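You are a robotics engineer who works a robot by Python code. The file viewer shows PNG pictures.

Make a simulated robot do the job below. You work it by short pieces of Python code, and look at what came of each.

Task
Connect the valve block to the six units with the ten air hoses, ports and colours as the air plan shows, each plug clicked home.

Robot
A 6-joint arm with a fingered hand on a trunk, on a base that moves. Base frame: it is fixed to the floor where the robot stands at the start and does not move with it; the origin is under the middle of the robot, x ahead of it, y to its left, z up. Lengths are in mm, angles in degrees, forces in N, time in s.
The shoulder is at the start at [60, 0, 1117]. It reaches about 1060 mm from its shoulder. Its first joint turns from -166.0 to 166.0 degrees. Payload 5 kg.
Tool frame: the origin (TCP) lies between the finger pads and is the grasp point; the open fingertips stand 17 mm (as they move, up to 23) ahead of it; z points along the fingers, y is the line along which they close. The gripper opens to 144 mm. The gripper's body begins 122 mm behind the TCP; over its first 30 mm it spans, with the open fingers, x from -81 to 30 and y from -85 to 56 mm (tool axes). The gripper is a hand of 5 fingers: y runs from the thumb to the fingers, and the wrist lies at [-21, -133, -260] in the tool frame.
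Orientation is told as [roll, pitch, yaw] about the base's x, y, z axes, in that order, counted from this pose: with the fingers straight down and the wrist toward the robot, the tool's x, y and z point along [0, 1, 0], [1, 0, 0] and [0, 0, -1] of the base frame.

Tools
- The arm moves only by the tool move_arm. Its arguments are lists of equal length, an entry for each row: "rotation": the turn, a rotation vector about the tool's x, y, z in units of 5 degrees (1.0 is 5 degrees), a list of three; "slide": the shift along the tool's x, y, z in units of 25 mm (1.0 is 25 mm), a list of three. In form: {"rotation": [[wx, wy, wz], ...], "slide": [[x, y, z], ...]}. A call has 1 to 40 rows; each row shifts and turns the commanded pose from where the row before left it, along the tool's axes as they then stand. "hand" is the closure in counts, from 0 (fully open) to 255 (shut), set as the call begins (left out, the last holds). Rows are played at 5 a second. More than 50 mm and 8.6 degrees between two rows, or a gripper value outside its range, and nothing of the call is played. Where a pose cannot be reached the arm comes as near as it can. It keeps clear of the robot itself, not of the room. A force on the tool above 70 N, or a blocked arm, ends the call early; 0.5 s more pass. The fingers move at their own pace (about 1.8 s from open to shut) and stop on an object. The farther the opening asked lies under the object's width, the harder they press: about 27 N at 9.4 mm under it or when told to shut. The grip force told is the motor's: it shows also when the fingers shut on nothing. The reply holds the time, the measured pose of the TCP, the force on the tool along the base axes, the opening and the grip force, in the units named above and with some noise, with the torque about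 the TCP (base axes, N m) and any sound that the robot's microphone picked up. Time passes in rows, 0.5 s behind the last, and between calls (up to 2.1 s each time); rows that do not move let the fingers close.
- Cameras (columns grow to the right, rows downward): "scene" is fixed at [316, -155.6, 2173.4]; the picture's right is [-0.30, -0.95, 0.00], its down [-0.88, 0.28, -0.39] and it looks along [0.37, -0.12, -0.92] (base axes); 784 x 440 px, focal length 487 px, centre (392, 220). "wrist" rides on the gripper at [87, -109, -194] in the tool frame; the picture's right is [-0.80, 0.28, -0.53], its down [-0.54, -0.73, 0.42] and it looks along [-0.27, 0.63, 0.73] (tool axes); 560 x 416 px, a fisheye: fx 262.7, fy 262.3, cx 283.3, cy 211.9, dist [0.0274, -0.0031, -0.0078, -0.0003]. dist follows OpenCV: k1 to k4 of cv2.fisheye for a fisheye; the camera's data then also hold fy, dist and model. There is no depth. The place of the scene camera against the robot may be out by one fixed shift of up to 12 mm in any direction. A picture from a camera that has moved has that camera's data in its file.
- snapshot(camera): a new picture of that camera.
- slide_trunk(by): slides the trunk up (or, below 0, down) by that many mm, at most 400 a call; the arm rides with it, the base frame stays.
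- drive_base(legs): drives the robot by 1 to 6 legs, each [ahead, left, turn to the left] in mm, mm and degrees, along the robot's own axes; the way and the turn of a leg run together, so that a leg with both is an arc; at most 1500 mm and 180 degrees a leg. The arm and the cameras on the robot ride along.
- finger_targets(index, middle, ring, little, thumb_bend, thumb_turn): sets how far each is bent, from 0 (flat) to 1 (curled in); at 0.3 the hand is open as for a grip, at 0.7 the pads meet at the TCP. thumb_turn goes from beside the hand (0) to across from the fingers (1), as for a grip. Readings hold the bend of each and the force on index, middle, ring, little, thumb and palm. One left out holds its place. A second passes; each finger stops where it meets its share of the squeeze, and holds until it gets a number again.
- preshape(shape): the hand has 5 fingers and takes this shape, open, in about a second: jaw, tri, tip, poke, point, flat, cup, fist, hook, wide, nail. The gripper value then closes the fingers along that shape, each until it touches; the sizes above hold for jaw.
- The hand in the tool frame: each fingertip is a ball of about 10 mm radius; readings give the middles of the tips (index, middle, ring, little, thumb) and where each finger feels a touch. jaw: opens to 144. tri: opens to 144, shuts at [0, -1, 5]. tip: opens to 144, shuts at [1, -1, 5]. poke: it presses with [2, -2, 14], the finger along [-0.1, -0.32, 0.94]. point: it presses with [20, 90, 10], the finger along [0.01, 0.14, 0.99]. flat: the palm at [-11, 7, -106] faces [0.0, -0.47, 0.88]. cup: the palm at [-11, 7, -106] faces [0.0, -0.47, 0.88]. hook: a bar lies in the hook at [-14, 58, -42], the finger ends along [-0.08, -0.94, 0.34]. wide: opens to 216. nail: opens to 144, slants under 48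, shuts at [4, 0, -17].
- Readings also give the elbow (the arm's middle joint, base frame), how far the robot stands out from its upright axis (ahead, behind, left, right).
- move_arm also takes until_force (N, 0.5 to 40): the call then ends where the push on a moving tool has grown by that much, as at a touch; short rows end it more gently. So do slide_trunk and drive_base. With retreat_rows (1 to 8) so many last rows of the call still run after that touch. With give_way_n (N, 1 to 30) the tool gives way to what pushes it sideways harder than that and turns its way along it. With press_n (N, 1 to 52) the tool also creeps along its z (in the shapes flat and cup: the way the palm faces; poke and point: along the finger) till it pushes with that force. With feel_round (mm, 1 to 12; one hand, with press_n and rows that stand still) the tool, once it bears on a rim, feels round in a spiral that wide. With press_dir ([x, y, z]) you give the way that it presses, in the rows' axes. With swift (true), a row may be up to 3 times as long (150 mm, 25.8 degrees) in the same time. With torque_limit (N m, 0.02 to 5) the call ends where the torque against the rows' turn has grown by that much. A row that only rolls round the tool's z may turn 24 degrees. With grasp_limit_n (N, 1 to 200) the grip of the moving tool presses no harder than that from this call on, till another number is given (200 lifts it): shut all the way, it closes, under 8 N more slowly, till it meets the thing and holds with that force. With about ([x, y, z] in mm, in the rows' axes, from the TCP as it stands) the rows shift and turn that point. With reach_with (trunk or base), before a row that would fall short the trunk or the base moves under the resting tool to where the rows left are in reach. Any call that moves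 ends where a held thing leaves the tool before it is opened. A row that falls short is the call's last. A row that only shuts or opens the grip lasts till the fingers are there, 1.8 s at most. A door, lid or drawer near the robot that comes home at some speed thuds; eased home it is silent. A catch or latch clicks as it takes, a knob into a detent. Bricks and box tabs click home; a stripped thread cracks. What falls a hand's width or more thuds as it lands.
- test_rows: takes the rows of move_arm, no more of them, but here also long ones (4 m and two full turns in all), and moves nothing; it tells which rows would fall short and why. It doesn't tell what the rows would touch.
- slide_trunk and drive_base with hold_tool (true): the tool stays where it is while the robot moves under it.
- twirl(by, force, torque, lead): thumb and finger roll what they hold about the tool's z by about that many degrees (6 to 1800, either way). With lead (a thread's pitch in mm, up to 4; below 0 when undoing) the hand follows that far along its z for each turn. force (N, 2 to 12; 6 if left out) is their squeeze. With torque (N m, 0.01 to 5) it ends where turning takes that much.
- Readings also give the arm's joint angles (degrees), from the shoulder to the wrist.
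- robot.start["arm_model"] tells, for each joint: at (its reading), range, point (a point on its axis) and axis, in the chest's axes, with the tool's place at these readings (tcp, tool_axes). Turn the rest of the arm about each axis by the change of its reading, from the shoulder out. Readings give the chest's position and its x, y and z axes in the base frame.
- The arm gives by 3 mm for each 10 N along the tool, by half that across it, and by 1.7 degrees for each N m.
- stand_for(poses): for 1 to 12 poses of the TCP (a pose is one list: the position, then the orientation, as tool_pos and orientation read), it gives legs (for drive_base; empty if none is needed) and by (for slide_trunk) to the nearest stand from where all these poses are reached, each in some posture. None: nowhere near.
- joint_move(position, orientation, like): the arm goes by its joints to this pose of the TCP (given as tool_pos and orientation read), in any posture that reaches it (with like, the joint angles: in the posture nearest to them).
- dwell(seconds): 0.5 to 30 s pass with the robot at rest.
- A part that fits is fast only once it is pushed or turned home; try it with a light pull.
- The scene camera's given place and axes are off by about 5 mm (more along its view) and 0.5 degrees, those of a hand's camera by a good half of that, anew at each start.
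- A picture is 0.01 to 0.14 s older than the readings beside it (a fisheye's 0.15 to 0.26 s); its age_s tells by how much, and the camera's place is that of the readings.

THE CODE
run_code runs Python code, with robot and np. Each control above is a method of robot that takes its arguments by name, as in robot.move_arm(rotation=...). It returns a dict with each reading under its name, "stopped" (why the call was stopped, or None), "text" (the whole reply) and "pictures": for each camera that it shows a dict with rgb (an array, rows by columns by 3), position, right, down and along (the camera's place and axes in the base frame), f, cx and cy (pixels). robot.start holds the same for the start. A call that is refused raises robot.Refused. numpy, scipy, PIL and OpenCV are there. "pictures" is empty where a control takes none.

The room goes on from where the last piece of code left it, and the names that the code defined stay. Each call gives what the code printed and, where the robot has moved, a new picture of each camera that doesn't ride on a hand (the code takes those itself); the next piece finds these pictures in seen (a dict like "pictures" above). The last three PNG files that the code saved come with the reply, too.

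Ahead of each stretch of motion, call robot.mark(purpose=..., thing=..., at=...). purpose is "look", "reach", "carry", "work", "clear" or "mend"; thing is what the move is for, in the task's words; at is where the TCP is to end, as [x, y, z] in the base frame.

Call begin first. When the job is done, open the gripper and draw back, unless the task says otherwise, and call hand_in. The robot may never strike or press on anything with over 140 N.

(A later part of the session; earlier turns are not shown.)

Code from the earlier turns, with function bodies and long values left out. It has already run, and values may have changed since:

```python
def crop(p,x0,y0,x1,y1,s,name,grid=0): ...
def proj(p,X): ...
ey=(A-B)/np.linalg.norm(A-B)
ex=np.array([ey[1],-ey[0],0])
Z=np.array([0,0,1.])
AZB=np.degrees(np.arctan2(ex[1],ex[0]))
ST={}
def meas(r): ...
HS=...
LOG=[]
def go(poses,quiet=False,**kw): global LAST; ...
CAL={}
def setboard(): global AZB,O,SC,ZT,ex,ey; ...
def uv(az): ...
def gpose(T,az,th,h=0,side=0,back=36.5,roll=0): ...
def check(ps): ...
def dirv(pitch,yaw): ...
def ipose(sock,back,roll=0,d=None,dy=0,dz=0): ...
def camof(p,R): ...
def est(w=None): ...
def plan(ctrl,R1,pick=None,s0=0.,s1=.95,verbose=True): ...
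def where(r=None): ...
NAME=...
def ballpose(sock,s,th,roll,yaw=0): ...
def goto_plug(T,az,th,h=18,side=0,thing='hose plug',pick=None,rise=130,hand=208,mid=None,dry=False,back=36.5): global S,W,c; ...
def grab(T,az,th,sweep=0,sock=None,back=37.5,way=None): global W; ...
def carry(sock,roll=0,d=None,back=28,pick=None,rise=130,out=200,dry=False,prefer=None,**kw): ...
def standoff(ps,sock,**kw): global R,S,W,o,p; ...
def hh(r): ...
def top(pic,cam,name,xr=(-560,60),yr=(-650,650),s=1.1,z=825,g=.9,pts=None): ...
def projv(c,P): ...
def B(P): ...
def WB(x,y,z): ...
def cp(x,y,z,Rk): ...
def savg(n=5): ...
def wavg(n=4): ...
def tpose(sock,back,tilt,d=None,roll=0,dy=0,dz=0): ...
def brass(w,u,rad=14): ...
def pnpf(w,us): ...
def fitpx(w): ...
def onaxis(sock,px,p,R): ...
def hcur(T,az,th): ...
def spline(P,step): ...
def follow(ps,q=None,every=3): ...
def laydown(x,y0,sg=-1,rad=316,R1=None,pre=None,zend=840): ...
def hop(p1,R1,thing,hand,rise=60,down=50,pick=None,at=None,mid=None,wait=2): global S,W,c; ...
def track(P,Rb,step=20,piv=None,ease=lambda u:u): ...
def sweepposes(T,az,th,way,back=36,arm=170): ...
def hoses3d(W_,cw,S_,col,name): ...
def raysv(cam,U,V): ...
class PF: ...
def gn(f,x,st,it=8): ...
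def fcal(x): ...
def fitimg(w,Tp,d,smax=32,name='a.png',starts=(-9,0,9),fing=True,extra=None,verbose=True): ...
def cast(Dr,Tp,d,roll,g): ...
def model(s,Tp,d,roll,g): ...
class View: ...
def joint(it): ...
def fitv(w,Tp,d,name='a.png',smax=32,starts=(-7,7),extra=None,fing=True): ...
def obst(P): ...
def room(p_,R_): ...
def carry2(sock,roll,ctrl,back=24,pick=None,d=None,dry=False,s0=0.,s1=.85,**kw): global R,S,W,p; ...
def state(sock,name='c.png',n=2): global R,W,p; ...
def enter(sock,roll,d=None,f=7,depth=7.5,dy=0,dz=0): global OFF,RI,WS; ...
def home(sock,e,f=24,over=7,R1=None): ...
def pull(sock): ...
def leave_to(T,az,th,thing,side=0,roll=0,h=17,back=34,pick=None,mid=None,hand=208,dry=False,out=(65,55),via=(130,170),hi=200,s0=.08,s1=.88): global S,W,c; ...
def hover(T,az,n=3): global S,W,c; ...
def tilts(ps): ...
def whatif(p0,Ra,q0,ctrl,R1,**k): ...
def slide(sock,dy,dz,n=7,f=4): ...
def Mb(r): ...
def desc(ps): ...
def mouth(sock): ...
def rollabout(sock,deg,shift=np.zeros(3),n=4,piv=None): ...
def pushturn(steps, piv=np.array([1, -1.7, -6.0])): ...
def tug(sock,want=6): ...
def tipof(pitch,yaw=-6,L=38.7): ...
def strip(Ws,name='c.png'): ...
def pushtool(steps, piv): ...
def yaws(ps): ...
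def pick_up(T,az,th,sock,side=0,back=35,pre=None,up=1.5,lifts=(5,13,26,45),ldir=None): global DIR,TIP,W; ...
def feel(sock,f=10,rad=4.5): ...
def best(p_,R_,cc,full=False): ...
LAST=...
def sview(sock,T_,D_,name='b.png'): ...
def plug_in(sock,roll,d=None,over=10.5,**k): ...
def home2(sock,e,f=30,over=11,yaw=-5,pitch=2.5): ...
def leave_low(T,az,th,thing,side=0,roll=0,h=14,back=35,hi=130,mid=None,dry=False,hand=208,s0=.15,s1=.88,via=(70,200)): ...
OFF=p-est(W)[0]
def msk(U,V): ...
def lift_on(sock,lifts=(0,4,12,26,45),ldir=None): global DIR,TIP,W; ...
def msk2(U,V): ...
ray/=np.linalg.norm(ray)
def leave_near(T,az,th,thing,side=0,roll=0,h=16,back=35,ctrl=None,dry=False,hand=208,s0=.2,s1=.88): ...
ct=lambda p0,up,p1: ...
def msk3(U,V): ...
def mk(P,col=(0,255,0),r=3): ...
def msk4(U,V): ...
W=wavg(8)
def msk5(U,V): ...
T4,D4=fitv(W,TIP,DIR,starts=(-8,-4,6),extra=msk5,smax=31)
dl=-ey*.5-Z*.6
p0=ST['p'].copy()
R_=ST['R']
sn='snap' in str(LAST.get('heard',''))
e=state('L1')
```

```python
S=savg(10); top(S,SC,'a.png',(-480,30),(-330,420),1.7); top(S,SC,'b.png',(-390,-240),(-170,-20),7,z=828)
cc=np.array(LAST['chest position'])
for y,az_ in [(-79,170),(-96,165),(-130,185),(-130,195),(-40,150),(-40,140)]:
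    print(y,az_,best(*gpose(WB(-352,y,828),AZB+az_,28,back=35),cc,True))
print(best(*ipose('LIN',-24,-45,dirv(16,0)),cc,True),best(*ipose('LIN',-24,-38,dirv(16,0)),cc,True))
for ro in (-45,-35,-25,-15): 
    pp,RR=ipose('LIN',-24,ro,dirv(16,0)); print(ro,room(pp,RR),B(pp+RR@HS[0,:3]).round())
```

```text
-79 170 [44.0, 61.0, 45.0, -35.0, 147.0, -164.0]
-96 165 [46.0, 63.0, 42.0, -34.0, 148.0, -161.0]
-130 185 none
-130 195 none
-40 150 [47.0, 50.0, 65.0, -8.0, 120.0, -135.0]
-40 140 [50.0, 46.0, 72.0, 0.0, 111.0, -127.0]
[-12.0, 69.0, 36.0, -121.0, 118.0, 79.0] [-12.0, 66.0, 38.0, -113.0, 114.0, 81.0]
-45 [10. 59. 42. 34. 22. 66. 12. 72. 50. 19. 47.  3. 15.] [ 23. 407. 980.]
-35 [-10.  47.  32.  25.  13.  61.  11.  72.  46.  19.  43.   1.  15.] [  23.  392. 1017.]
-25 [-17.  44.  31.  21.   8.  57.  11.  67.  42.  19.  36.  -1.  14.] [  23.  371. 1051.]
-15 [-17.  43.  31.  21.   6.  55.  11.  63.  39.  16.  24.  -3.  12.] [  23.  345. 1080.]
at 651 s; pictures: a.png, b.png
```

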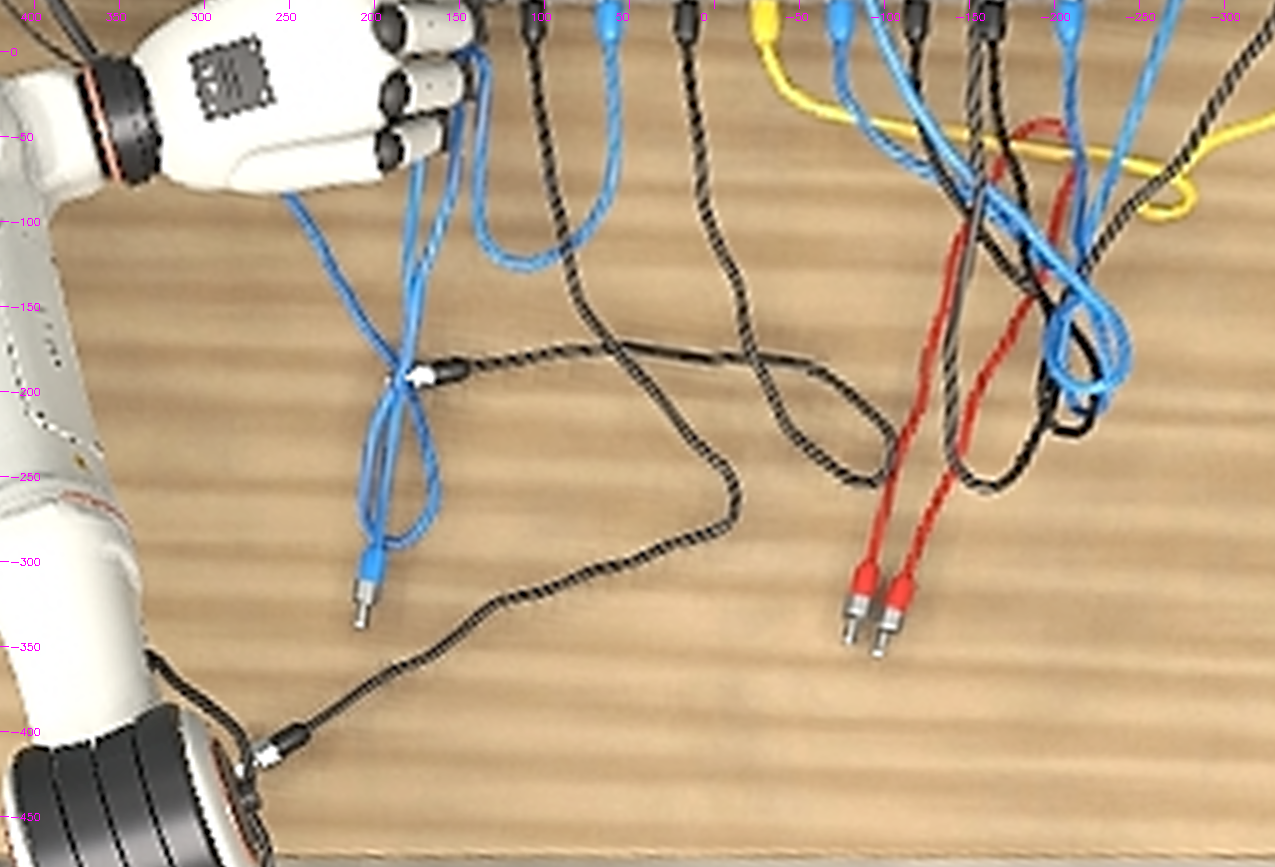

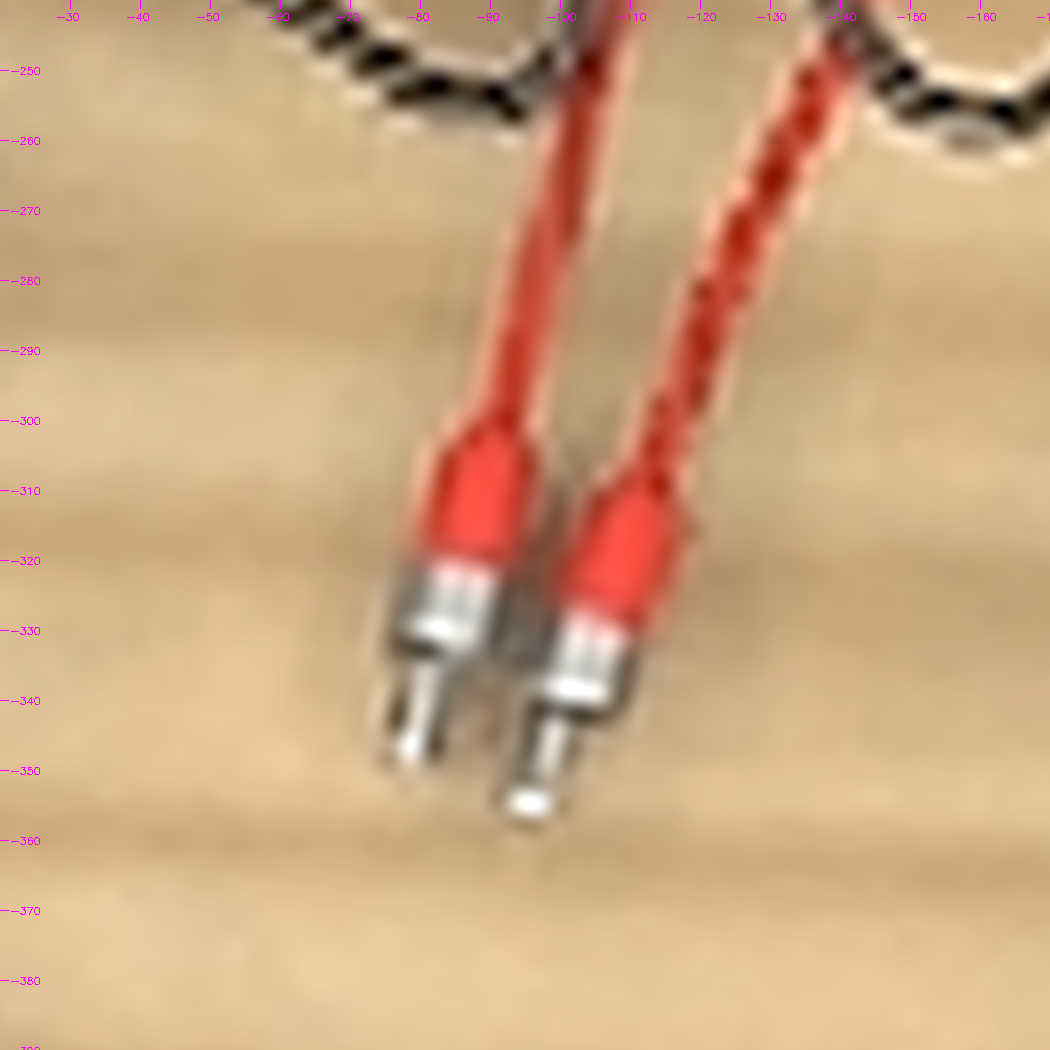

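```python
r0=[r for r in LOG if abs(r['clock']-612.1)<.2][0]; p0_,R0_=meas(r0); cw=camof(p0_,R0_)
def tri_top(xy,px):
    P=WB(xy[0],xy[1],825); C=SC['position']; best_=None
    for z in np.arange(825,1100,2.):
        Q=C+(P-C)*(C[2]-z)/(C[2]-825); d=np.linalg.norm(proj(cw,Q)-np.array(px))
        if best_ is None or d<best_[0]: best_=(round(d,1),B(Q).round())
    return best_
print(tri_top((-257,-160),(448.5,74)),tri_top((-222,-210),(448.5,74)),tri_top((-200,-222),(440,40)),tri_top((-212,-222),(440,40)),tri_top((-212,-222),(408,88)),tri_top((-200,-222),(408,88)))
for xy in [(-257,-160),(-222,-210),(-200,-222),(-212,-222)]:
    P=WB(*xy,825); C=SC['position']; print(xy,[(z,proj(cw,C+(P-C)*(C[2]-z)/(C[2]-825)).round().tolist()) for z in (830,880,930,980,1030)])
Pp=WB(-349,-78.5,828)
for th,az_ in [(28,148),(15,148),(5,148),(28,130)]:
    pp,RR=gpose(Pp,AZB+az_,th,h=5,side=14,back=10,roll=7); print(th,az_,best(pp,RR,cc,True)); print(np.array([np.r_[B(pp+RR@h_[:3]),h_[3]] for h_ in HS]).round().astype(int).tolist())
```

```text
(np.float64(1.0), array([-295., -134.,  971.])) (np.float64(17.9), array([-265., -178.,  977.])) (np.float64(0.4), array([-262., -176., 1031.])) (np.float64(5.0), array([-271., -177., 1029.])) (np.float64(0.4), array([-232., -206.,  895.])) (np.float64(4.4), array([-222., -206.,  899.]))
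(-257, -160) [(830, [411.0, 122.0]), (880, [424.0, 106.0]), (930, [438.0, 89.0]), (980, [452.0, 71.0]), (1030, [467.0, 52.0])]
(-222, -210) [(830, [396.0, 110.0]), (880, [409.0, 95.0]), (930, [422.0, 79.0]), (980, [435.0, 62.0]), (1030, [449.0, 44.0])]
(-200, -222) [(830, [388.0, 106.0]), (880, [400.0, 91.0]), (930, [413.0, 75.0]), (980, [426.0, 58.0]), (1030, [440.0, 41.0])]
(-212, -222) [(830, [393.0, 107.0]), (880, [405.0, 93.0]), (930, [417.0, 77.0]), (980, [431.0, 60.0]), (1030, [444.0, 42.0])]
28 148 [47.0, 47.0, 67.0, -11.0, 116.0, -129.0]
[[-365, -148, 1044, 17], [-271, -236, 1056, 55], [-274, -192, 1002, 52], [-272, -150, 958, 50], [-285, -99, 928, 35], [-249, -125, 905, 35], [-284, -51, 897, 22], [-233, -93, 868, 22], [-256, -88, 841, 13], [-292, -65, 847, 13], [-327, -123, 912, 25], [-298, -36, 855, 13], [-334, -108, 861, 14]]
15 148 [47.0, 37.0, 81.0, -1.0, 97.0, -130.0]
[[-404, -124, 1040, 17], [-312, -206, 1080, 55], [-306, -169, 1021, 52], [-297, -132, 974, 50], [-304, -86, 936, 35], [-264, -113, 924, 35], [-298, -41, 900, 22], [-242, -84, 887, 22], [-260, -84, 856, 13], [-296, -62, 852, 13], [-341, -113, 915, 25], [-304, -32, 855, 13], [-340, -104, 863, 14]]
5 148 [47.0, 30.0, 91.0, 7.0, 84.0, -132.0]
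[[-434, -107, 1030, 17], [-348, -182, 1091, 55], [-333, -150, 1030, 52], [-318, -118, 982, 50], [-320, -75, 939, 35], [-278, -102, 935, 35], [-309, -34, 900, 22], [-251, -77, 899, 22], [-264, -79, 866, 13], [-300, -58, 854, 13], [-353, -105, 915, 25], [-309, -29, 854, 13], [-344, -101, 863, 14]]
28 130 [51.0, 42.0, 76.0, 2.0, 102.0, -113.0]
[[-386, -140, 1044, 17], [-323, -252, 1056, 55], [-313, -209, 1002, 52], [-298, -170, 958, 50], [-294, -118, 928, 35], [-268, -154, 905, 35], [-279, -72, 897, 22], [-243, -128, 868, 22], [-264, -116, 841, 13], [-291, -83, 847, 13], [-341, -128, 912, 25], [-287, -54, 855, 13], [-344, -111, 861, 14]]
at 651 s; pictures: none, as the robot has not moved
```

```python
e_=est(); ST['p'],ST['R']=e_[0]+OFF-ex*1.5,e_[1]
THB=np.array([3.3,-23.3,-18.0]); IDX=np.array([2.5,24.2,-14.9])
def ballat(P,az_,th,ro,f=THB):
    R_=gpose(P,az_,th,roll=ro)[1]; return P-R_@f,R_
def redway(Pp,azp,rows):
    out=[]
    for bk,n_,z,a,ro in rows:
        Q=Pp-uv(azp)*bk+uv(azp-90)*n_; Q[2]=z; out.append(ballat(Q,AZB+a,28,ro))
    return out
Pp=WB(-349,-78.5,828); azp=AZB+164.5
p1,R1=redway(Pp,azp,[(7,-9.2,850,148,8)])[0]
def leave_pose(p1,R1,thing,ctrl,dry=False,hand=208,s0=.15,s1=.85,at=None,pick=lambda q:q[4]>0,wait=2):
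    p0=ST['p']; up=-ST['R'][:,2]; up=up-ex*(up@ex); up/=np.linalg.norm(up)
    pl=plan(ctrl(p0,up,p1)+[p1],R1,s0=s0,s1=s1,pick=pick)
    for o_ in pl:
        print('  ',[B(a).round().astype(int).tolist() for a,b in o_[1]]); print('   cam',[B(a+b@HS[0,:3]).round().astype(int).tolist() for a,b in o_[1][:6]],[int(room(*x).min()) for x in o_[1]])
        if dry: continue
        if check(o_[1]):
            robot.mark(purpose='reach',thing=thing,at=(p1 if at is None else at).round().tolist())
            r=go([(ST['p'],ST['R'])]*wait+o_[1]+[o_[1][-1]],hand=hand,grasp_limit_n=200); return True
    if not dry: print('NOT MOVED')
ct=lambda p0,up,p1:[p0+up*45-ex*25,p0+up*70-ex*130,p0+Z*75-ex*330,p1+Z*150+ey*70-ex*40,p1+Z*70+ey*15,]
leave_pose(p1,R1,'red hose plug',ct,dry=True,s0=.12)
```

```text
end [  46.   46.   68.  -11.  116. -128.] rows 34 clear (8, 0, 12) margin 44 turn 213 of 157 max tilt 54
   [[-18, 148, 914], [-42, 158, 926], [-61, 162, 932], [-80, 163, 937], [-97, 163, 941], [-114, 161, 944], [-130, 159, 947], [-146, 156, 950], [-161, 152, 952], [-175, 148, 954], [-189, 143, 956], [-202, 138, 957], [-215, 132, 958], [-227, 126, 959], [-239, 120, 959], [-250, 113, 960], [-261, 106, 960], [-271, 98, 959], [-281, 90, 959], [-290, 82, 958], [-299, 73, 956], [-307, 64, 954], [-314, 55, 952], [-321, 45, 949], [-327, 35, 945], [-332, 25, 941], [-337, 14, 935], [-340, 3, 929], [-343, -9, 921], [-345, -22, 911], [-345, -35, 897], [-342, -54, 869], [-339, -65, 843], [-338, -69, 829]]
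   cam [[-7, 372, 989], [-31, 383, 1001], [-39, 384, 1011], [-45, 382, 1020], [-52, 378, 1027], [-58, 373, 1034]] [17, 21, 23, 28, 34, 41, 48, 55, 63, 72, 81, 90, 100, 111, 121, 123, 123, 119, 114, 111, 108, 106, 105, 104, 104, 105, 103, 99, 94, 88, 80, 54, 28, 14]
at 651 s; pictures: none, as the robot has not moved
```

```python
def leave_pre(pre,p1,R1,thing,ctrl,dry=False,hand=208,s0=.05,s1=.85,at=None,pick=lambda q:q[4]>0,wait=2):
    sv=dict(ST); p0=ST['p'].copy(); R_=ST['R']; up=-R_[:,2]; up=up-ex*(up@ex); up/=np.linalg.norm(up)
    first=[(p0+up*u-ex*b,R_) for u,b in pre]
    ST['p']=first[-1][0]
    try: pl=plan(ctrl(ST['p'],up,p1)+[p1],R1,s0=s0,s1=s1,pick=pick)
    finally: ST.update(sv)
    for o_ in pl:
        ps=first+o_[1]
        print('  ',[B(a).round().astype(int).tolist() for a,b in ps[::2]]); print('   cam',[B(a+b@HS[0,:3]).round().astype(int).tolist() for a,b in ps[:5]],[int(room(*x).min()) for x in ps])
        if dry: continue
        if check(ps):
            robot.mark(purpose='reach',thing=thing,at=(p1 if at is None else at).round().tolist())
            r=go([(ST['p'],ST['R'])]*wait+ps+[ps[-1]],hand=hand,grasp_limit_n=200); return True
    if not dry: print('NOT MOVED')
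ct=lambda p0,up,p1:[p0+up*25-ex*60,p0+Z*55-ex*310,p1+Z*150+ey*70-ex*40,p1+Z*70+ey*15]
if leave_pre([(11,4),(26,18)],p1,R1,'red hose plug',ct): hover(Pp,azp)
```

```text
end [  46.   46.   68.  -11.  116. -128.] rows 33 clear (12, 0, 0) margin 44 turn 216 of 157 max tilt 56
   [[-13, 148, 914], [-39, 162, 928], [-79, 163, 936], [-120, 159, 943], [-157, 152, 949], [-190, 142, 953], [-219, 130, 956], [-245, 116, 957], [-268, 101, 958], [-288, 85, 957], [-305, 68, 954], [-319, 51, 950], [-330, 32, 943], [-338, 13, 934], [-343, -7, 922], [-345, -28, 905], [-342, -54, 870], [-338, -69, 829]]
   cam [[-2, 372, 989], [-16, 383, 999], [-28, 386, 1003], [-39, 387, 1008], [-49, 384, 1015]] [12, 12, 18, 25, 32, 41, 50, 59, 67, 76, 85, 94, 103, 113, 122, 132, 127, 121, 116, 111, 106, 103, 100, 98, 97, 96, 96, 96, 90, 86, 80, 73, 55, 28, 14]
  test: every row is in reach
t 660.8 stop None p [563.6, -337.6, 826.1] F [1.0, 0.0, 0.6] w 27.7 0.1 q [46, 45, 69, -10, 114, -128] tr 977.2 {"joints allow a turn about the tool's z of": [200.0, -20.0]}
   meas-cmd [-3.18 -0.11 -3.38] [ 0.11 -0.49 -0.16]
at 661 s; pictures: scene, a.png, b.png, c.png
```

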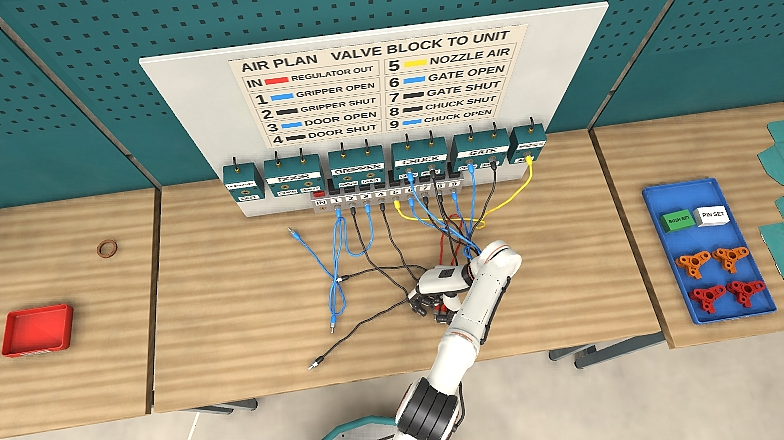

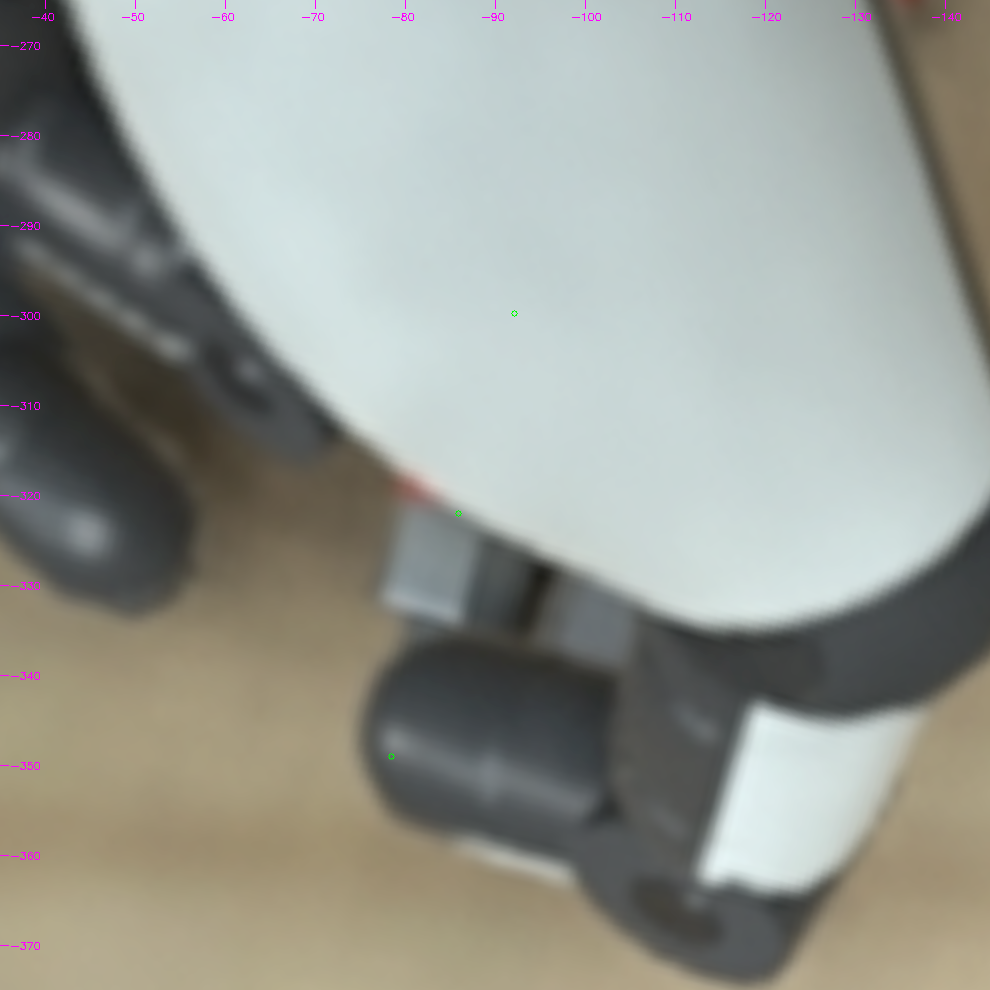

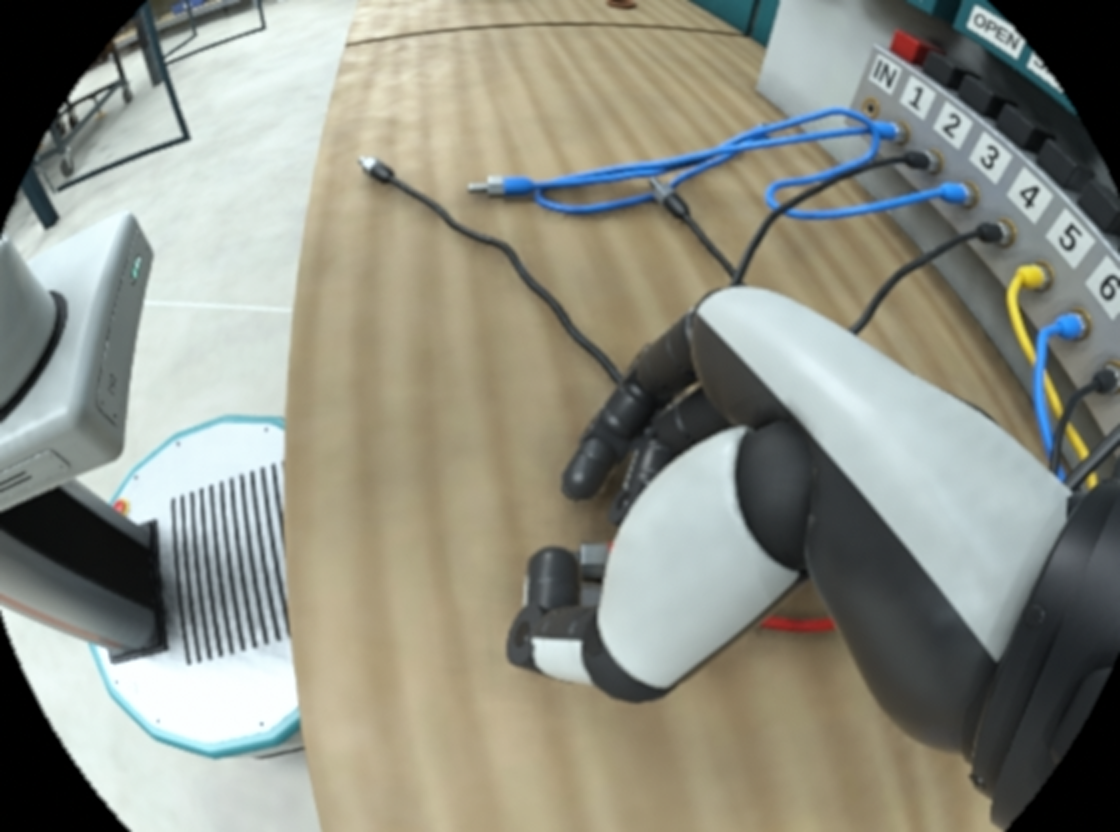

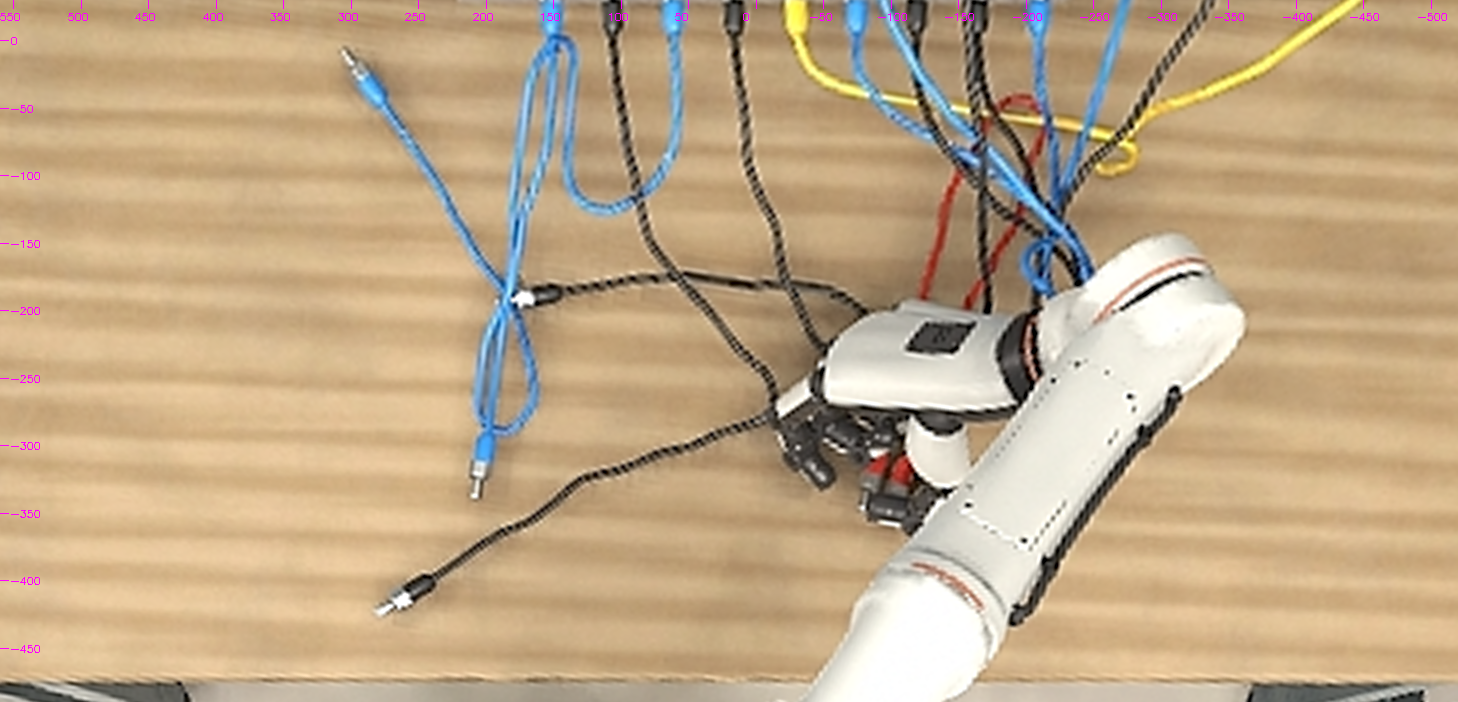

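```python
Pp=WB(-349.7,-80.6,828)
print(B(ST['p']+ST['R']@THB))
rows=[(7,-9.4,843.5,148,8),(7,-9,839.8,148,8),(7.5,-5,839,148,8),(10,1,838,148,7),(14,8,837.5,147,6.5),(19,17,837.3,146,6),(25,26,837,144,5),(31,34,836,142,3)]
ps=redway(Pp,azp,rows)
print([B(a+b@IDX).round(1).tolist() for a,b in ps])
r=go(ps,until_force=3.5)
hover(WB(-325,-25,828),AZB+140,n=2); print(LAST.get('touch'))
```

```text
[-347.77  -89.69  846.78]
[[-321.4, -51.6, 833.8], [-321.3, -51.2, 830.1], [-319.7, -47.5, 829.3], [-315.6, -42.3, 829.1], [-309.2, -36.9, 829.0], [-301.2, -30.0, 829.2], [-291.6, -23.7, 829.8], [-282.2, -18.4, 830.4]]
t 662.0 stop stopped in row 4: the force on the tool changed by as much as was asked; the commanded pose now lies on the row's line, as far along as the tool got p [565.9, -339.0, 819.7] F [-0.1, 0.5, 0.9] w 27.5 0.0 q [46, 46, 68, -10, 114, -128] tr 977.2 {"joints allow a turn about the tool's z of": [200.0, -20.0], 'stopped in row 4': "the force on the tool changed by as much as was asked; the commanded pose now lies on the row's line, as far along as the tool got"}
   meas-cmd [-42.63 -29.28   2.34] [-3.48  3.45  5.98]
None
at 662 s; pictures: scene, a.png, b.png, c.png
```

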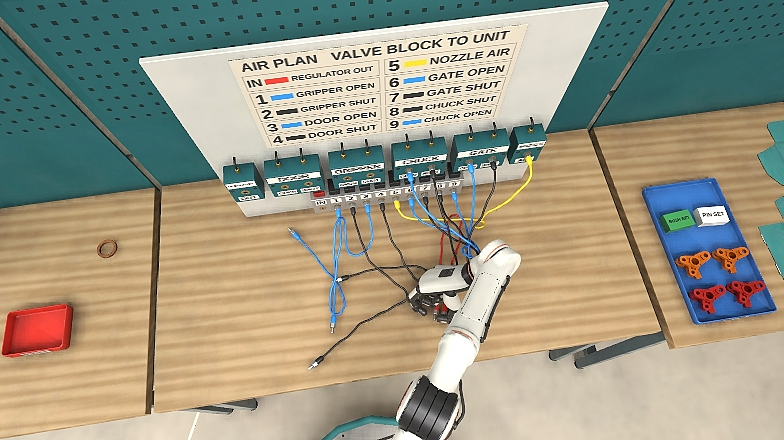

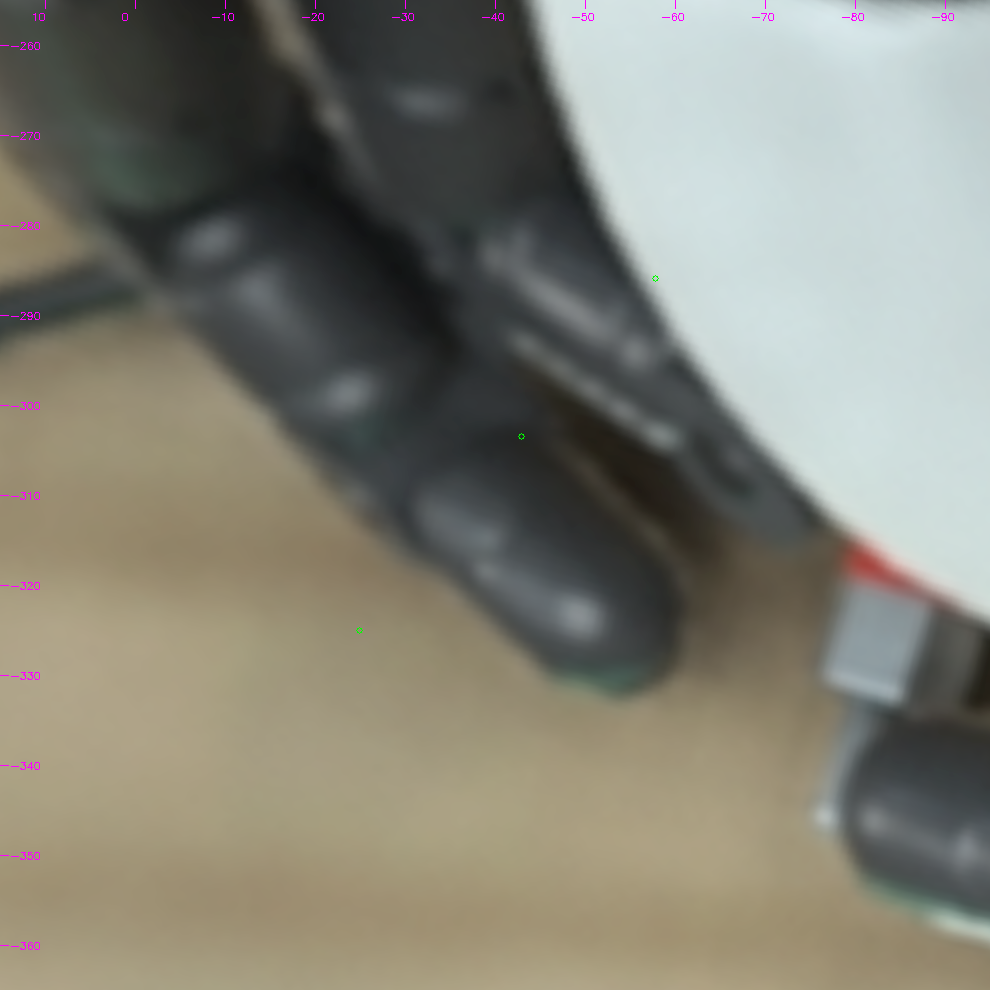

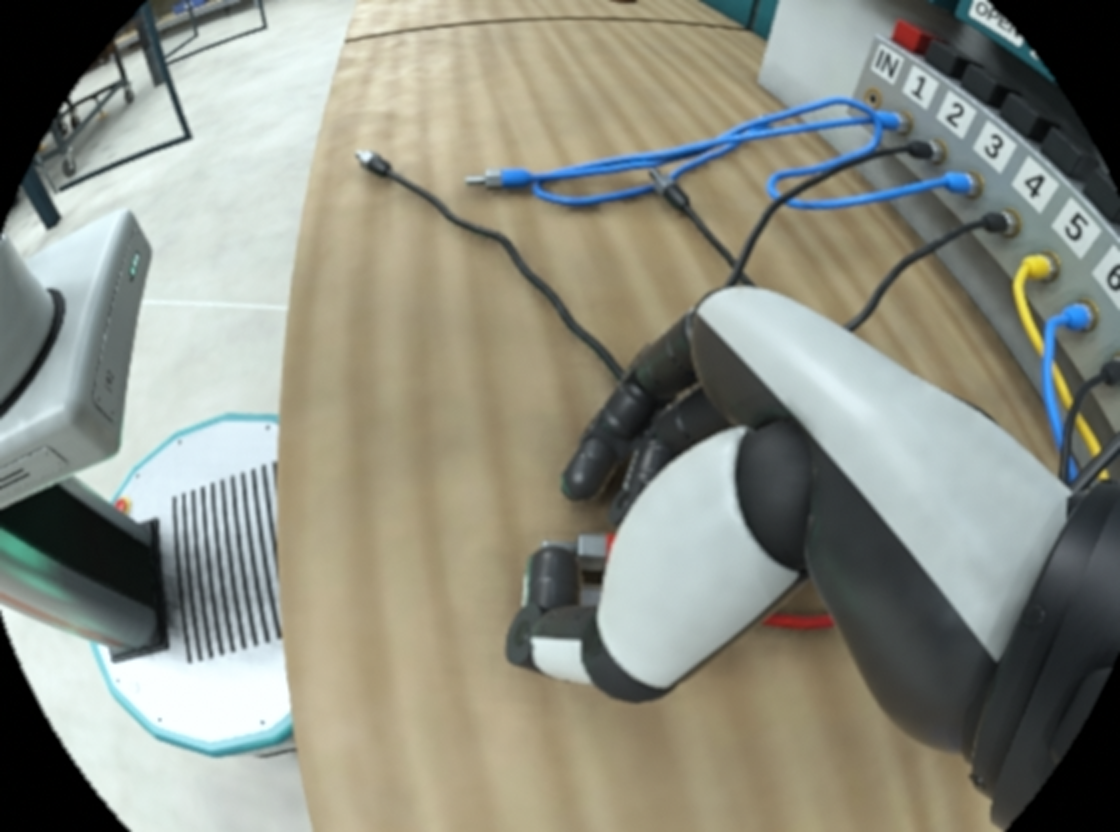

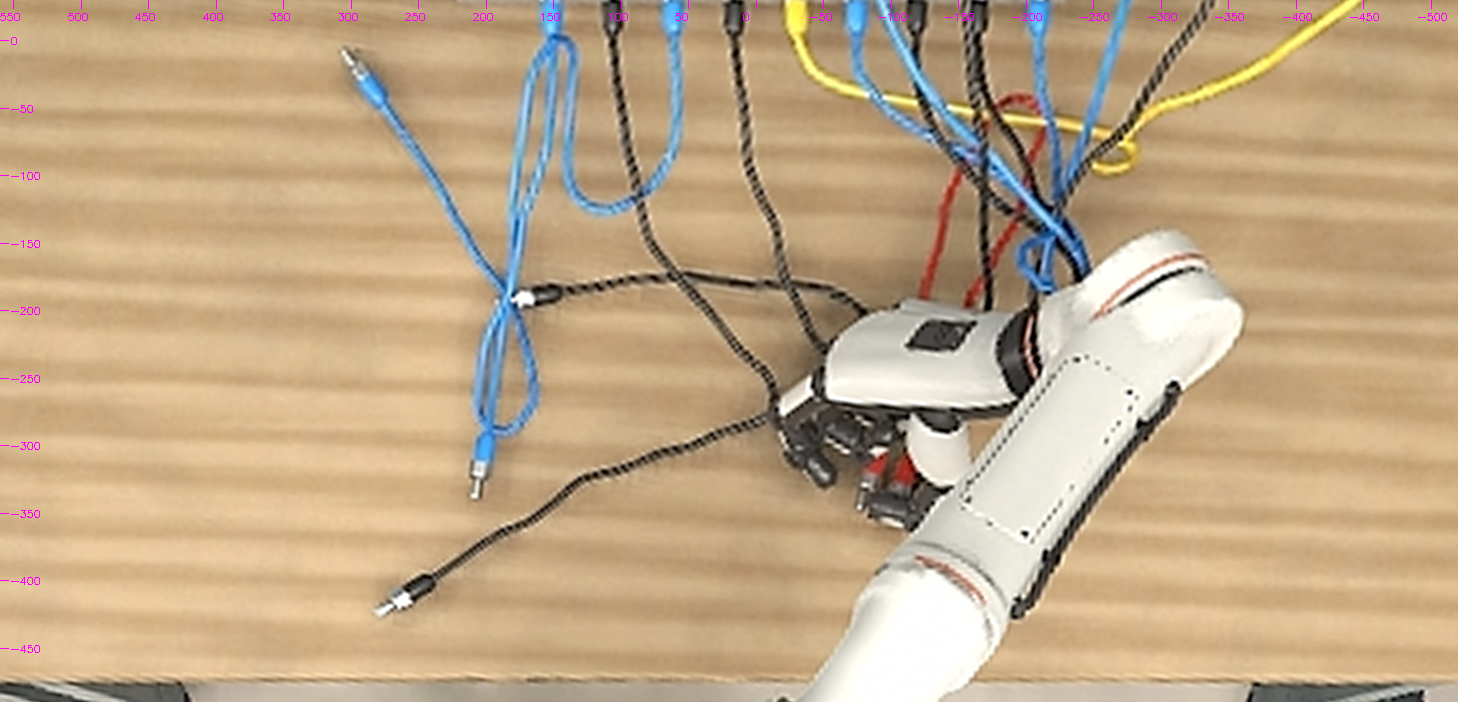

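```python
print(B(ST['p']+ST['R']@THB),B(ST['p']+ST['R']@IDX))
rows=[(7,-7,840,148,5),(7.5,-3.5,839,148,3.5),(10,2,838.5,148,3),(14,9,838.3,147,3),(19,17,838.3,146,3),(25,26,838,144,2.5),(31,34,837.5,142,2)]
ps=redway(Pp,azp,rows)
print([B(a+b@IDX).round(1).tolist() for a,b in ps])
r=go(ps,until_force=4)
hover(WB(-325,-25,828),AZB+140,n=2); print(LAST.get('touch'))
```

```text
[-345.36  -91.1   840.28] [-321.26  -51.19  830.65]
[[-320.5, -48.9, 832.8], [-319.0, -45.5, 833.0], [-315.1, -40.9, 832.9], [-308.7, -35.6, 832.7], [-301.0, -29.7, 832.7], [-291.5, -23.5, 832.8], [-282.2, -18.3, 832.7]]
t 664.8 stop stopped in row 7: the force on the tool changed by as much as was asked; the commanded pose now lies on the row's line, as far along as the tool got p [601.0, -314.2, 817.1] F [-0.7, 0.1, 0.0] w 27.4 0.0 q [45, 47, 69, -2, 111, -124] tr 977.2 {'touch': [None, None, None, None, [-6.2, -46.7, -16.3]], "joints allow a turn about the tool's z of": [190.0, -30.0], 'stopped in row 7': "the force on the tool changed by as much as was asked; the commanded pose now lies on the row's line, as far along as the tool got"}
   meas-cmd [-7.76 -4.7  -2.16] [-0.42  0.57  1.39]
[None, None, None, None, [-6.2, -46.7, -16.3]]
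at 665 s; pictures: scene, a.png, b.png, c.png
```

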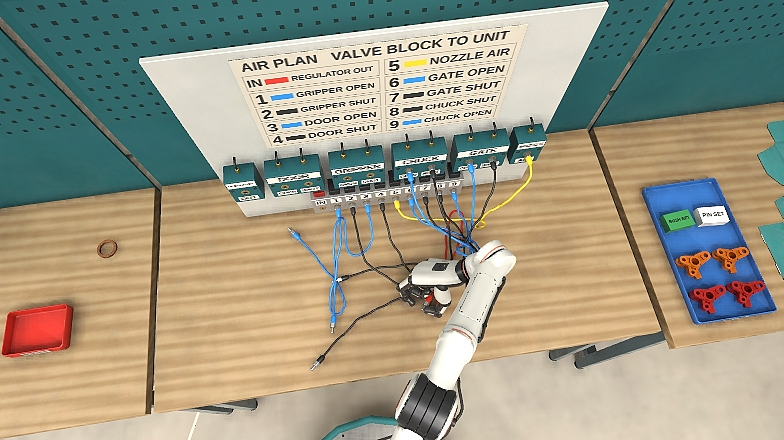

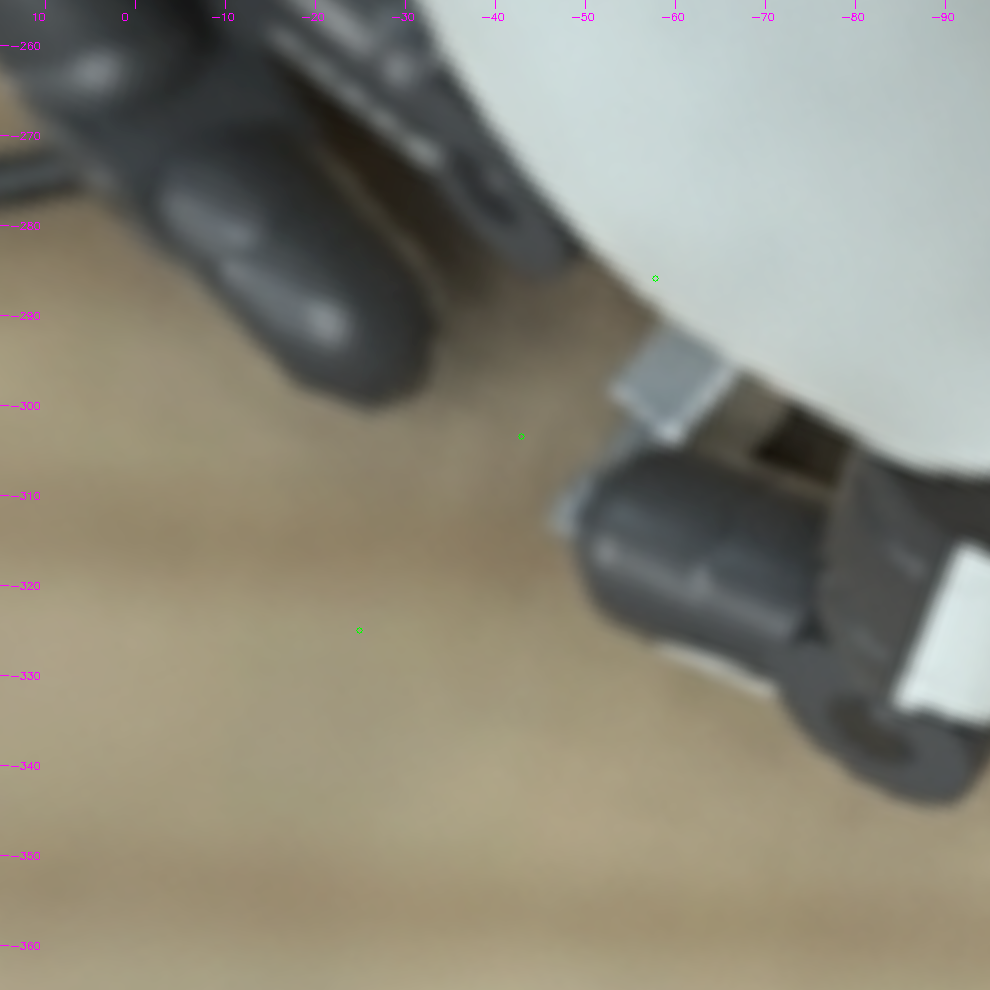

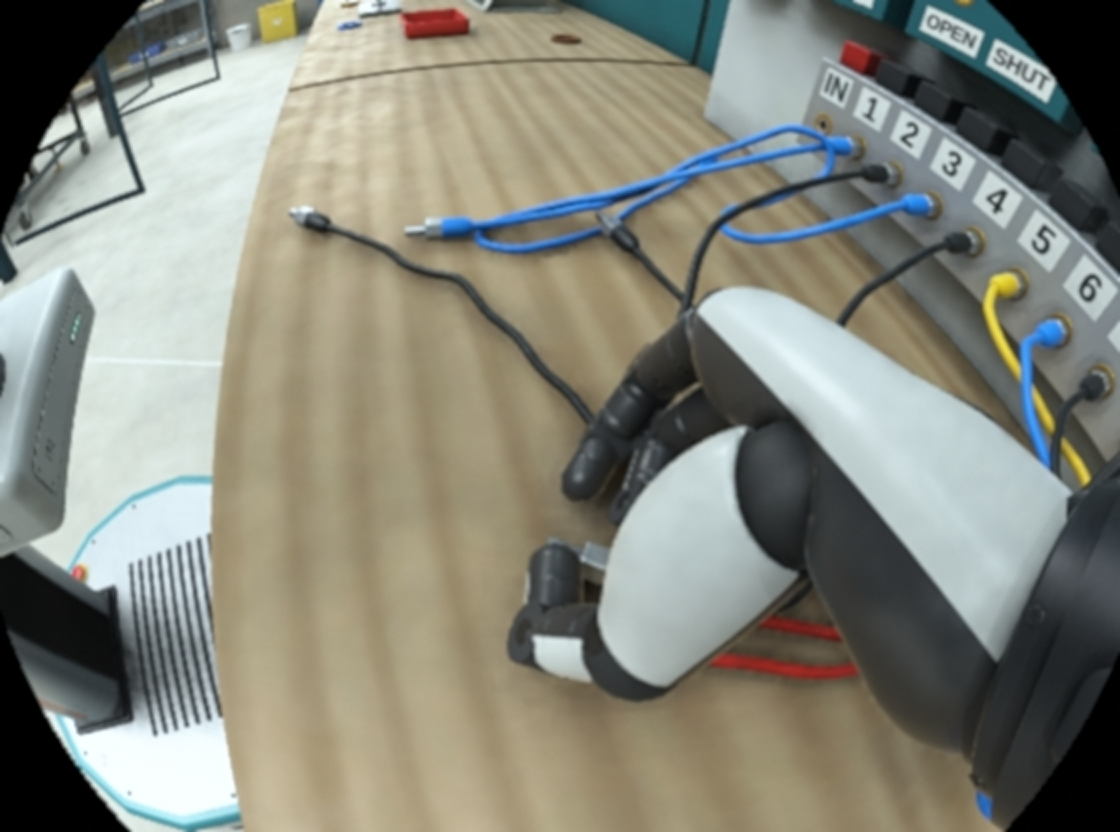

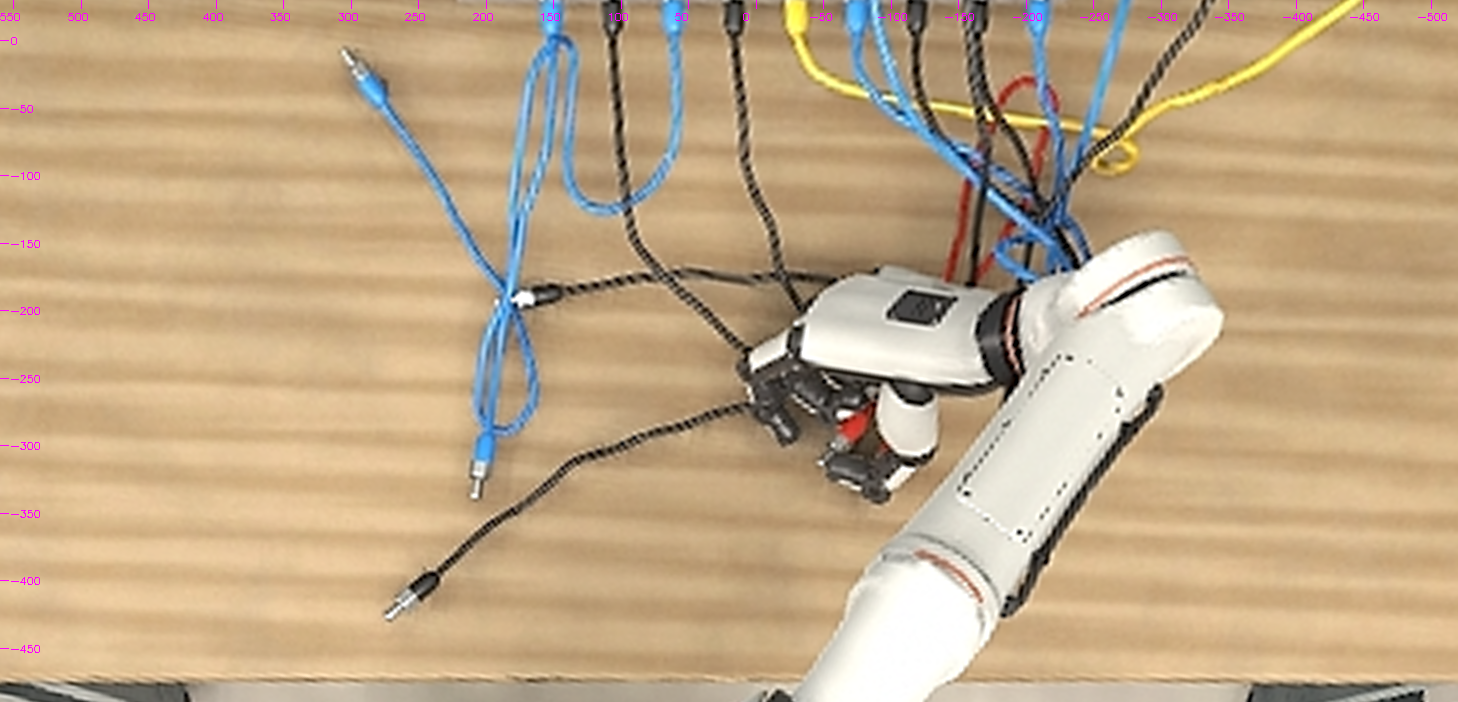

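```python
print('touch',B(ST['p']+ST['R']@np.array([-6.2,-46.7,-16.3])),'thumb',B(ST['p']+ST['R']@THB),'index',B(ST['p']+ST['R']@IDX),LAST['fingertips'])
S=savg(10); top(S,SC,'a.png',(-370,-220),(-170,30),6,z=828)
W=wavg(3); crop(W,240,240,460,380,5,'b.png',20)
```

```text
touch [-324.72  -85.48  831.03] thumb [-316.72  -61.97  835.94] index [-289.13  -23.53  830.69] [[2.5, 23.9, -15.6], [-11.8, -5.5, -67.6], [-35.0, -9.8, -78.6], [-51.0, -12.0, -88.3], [3.3, -23.1, -18.5]]
at 665 s; pictures: a.png, b.png
```

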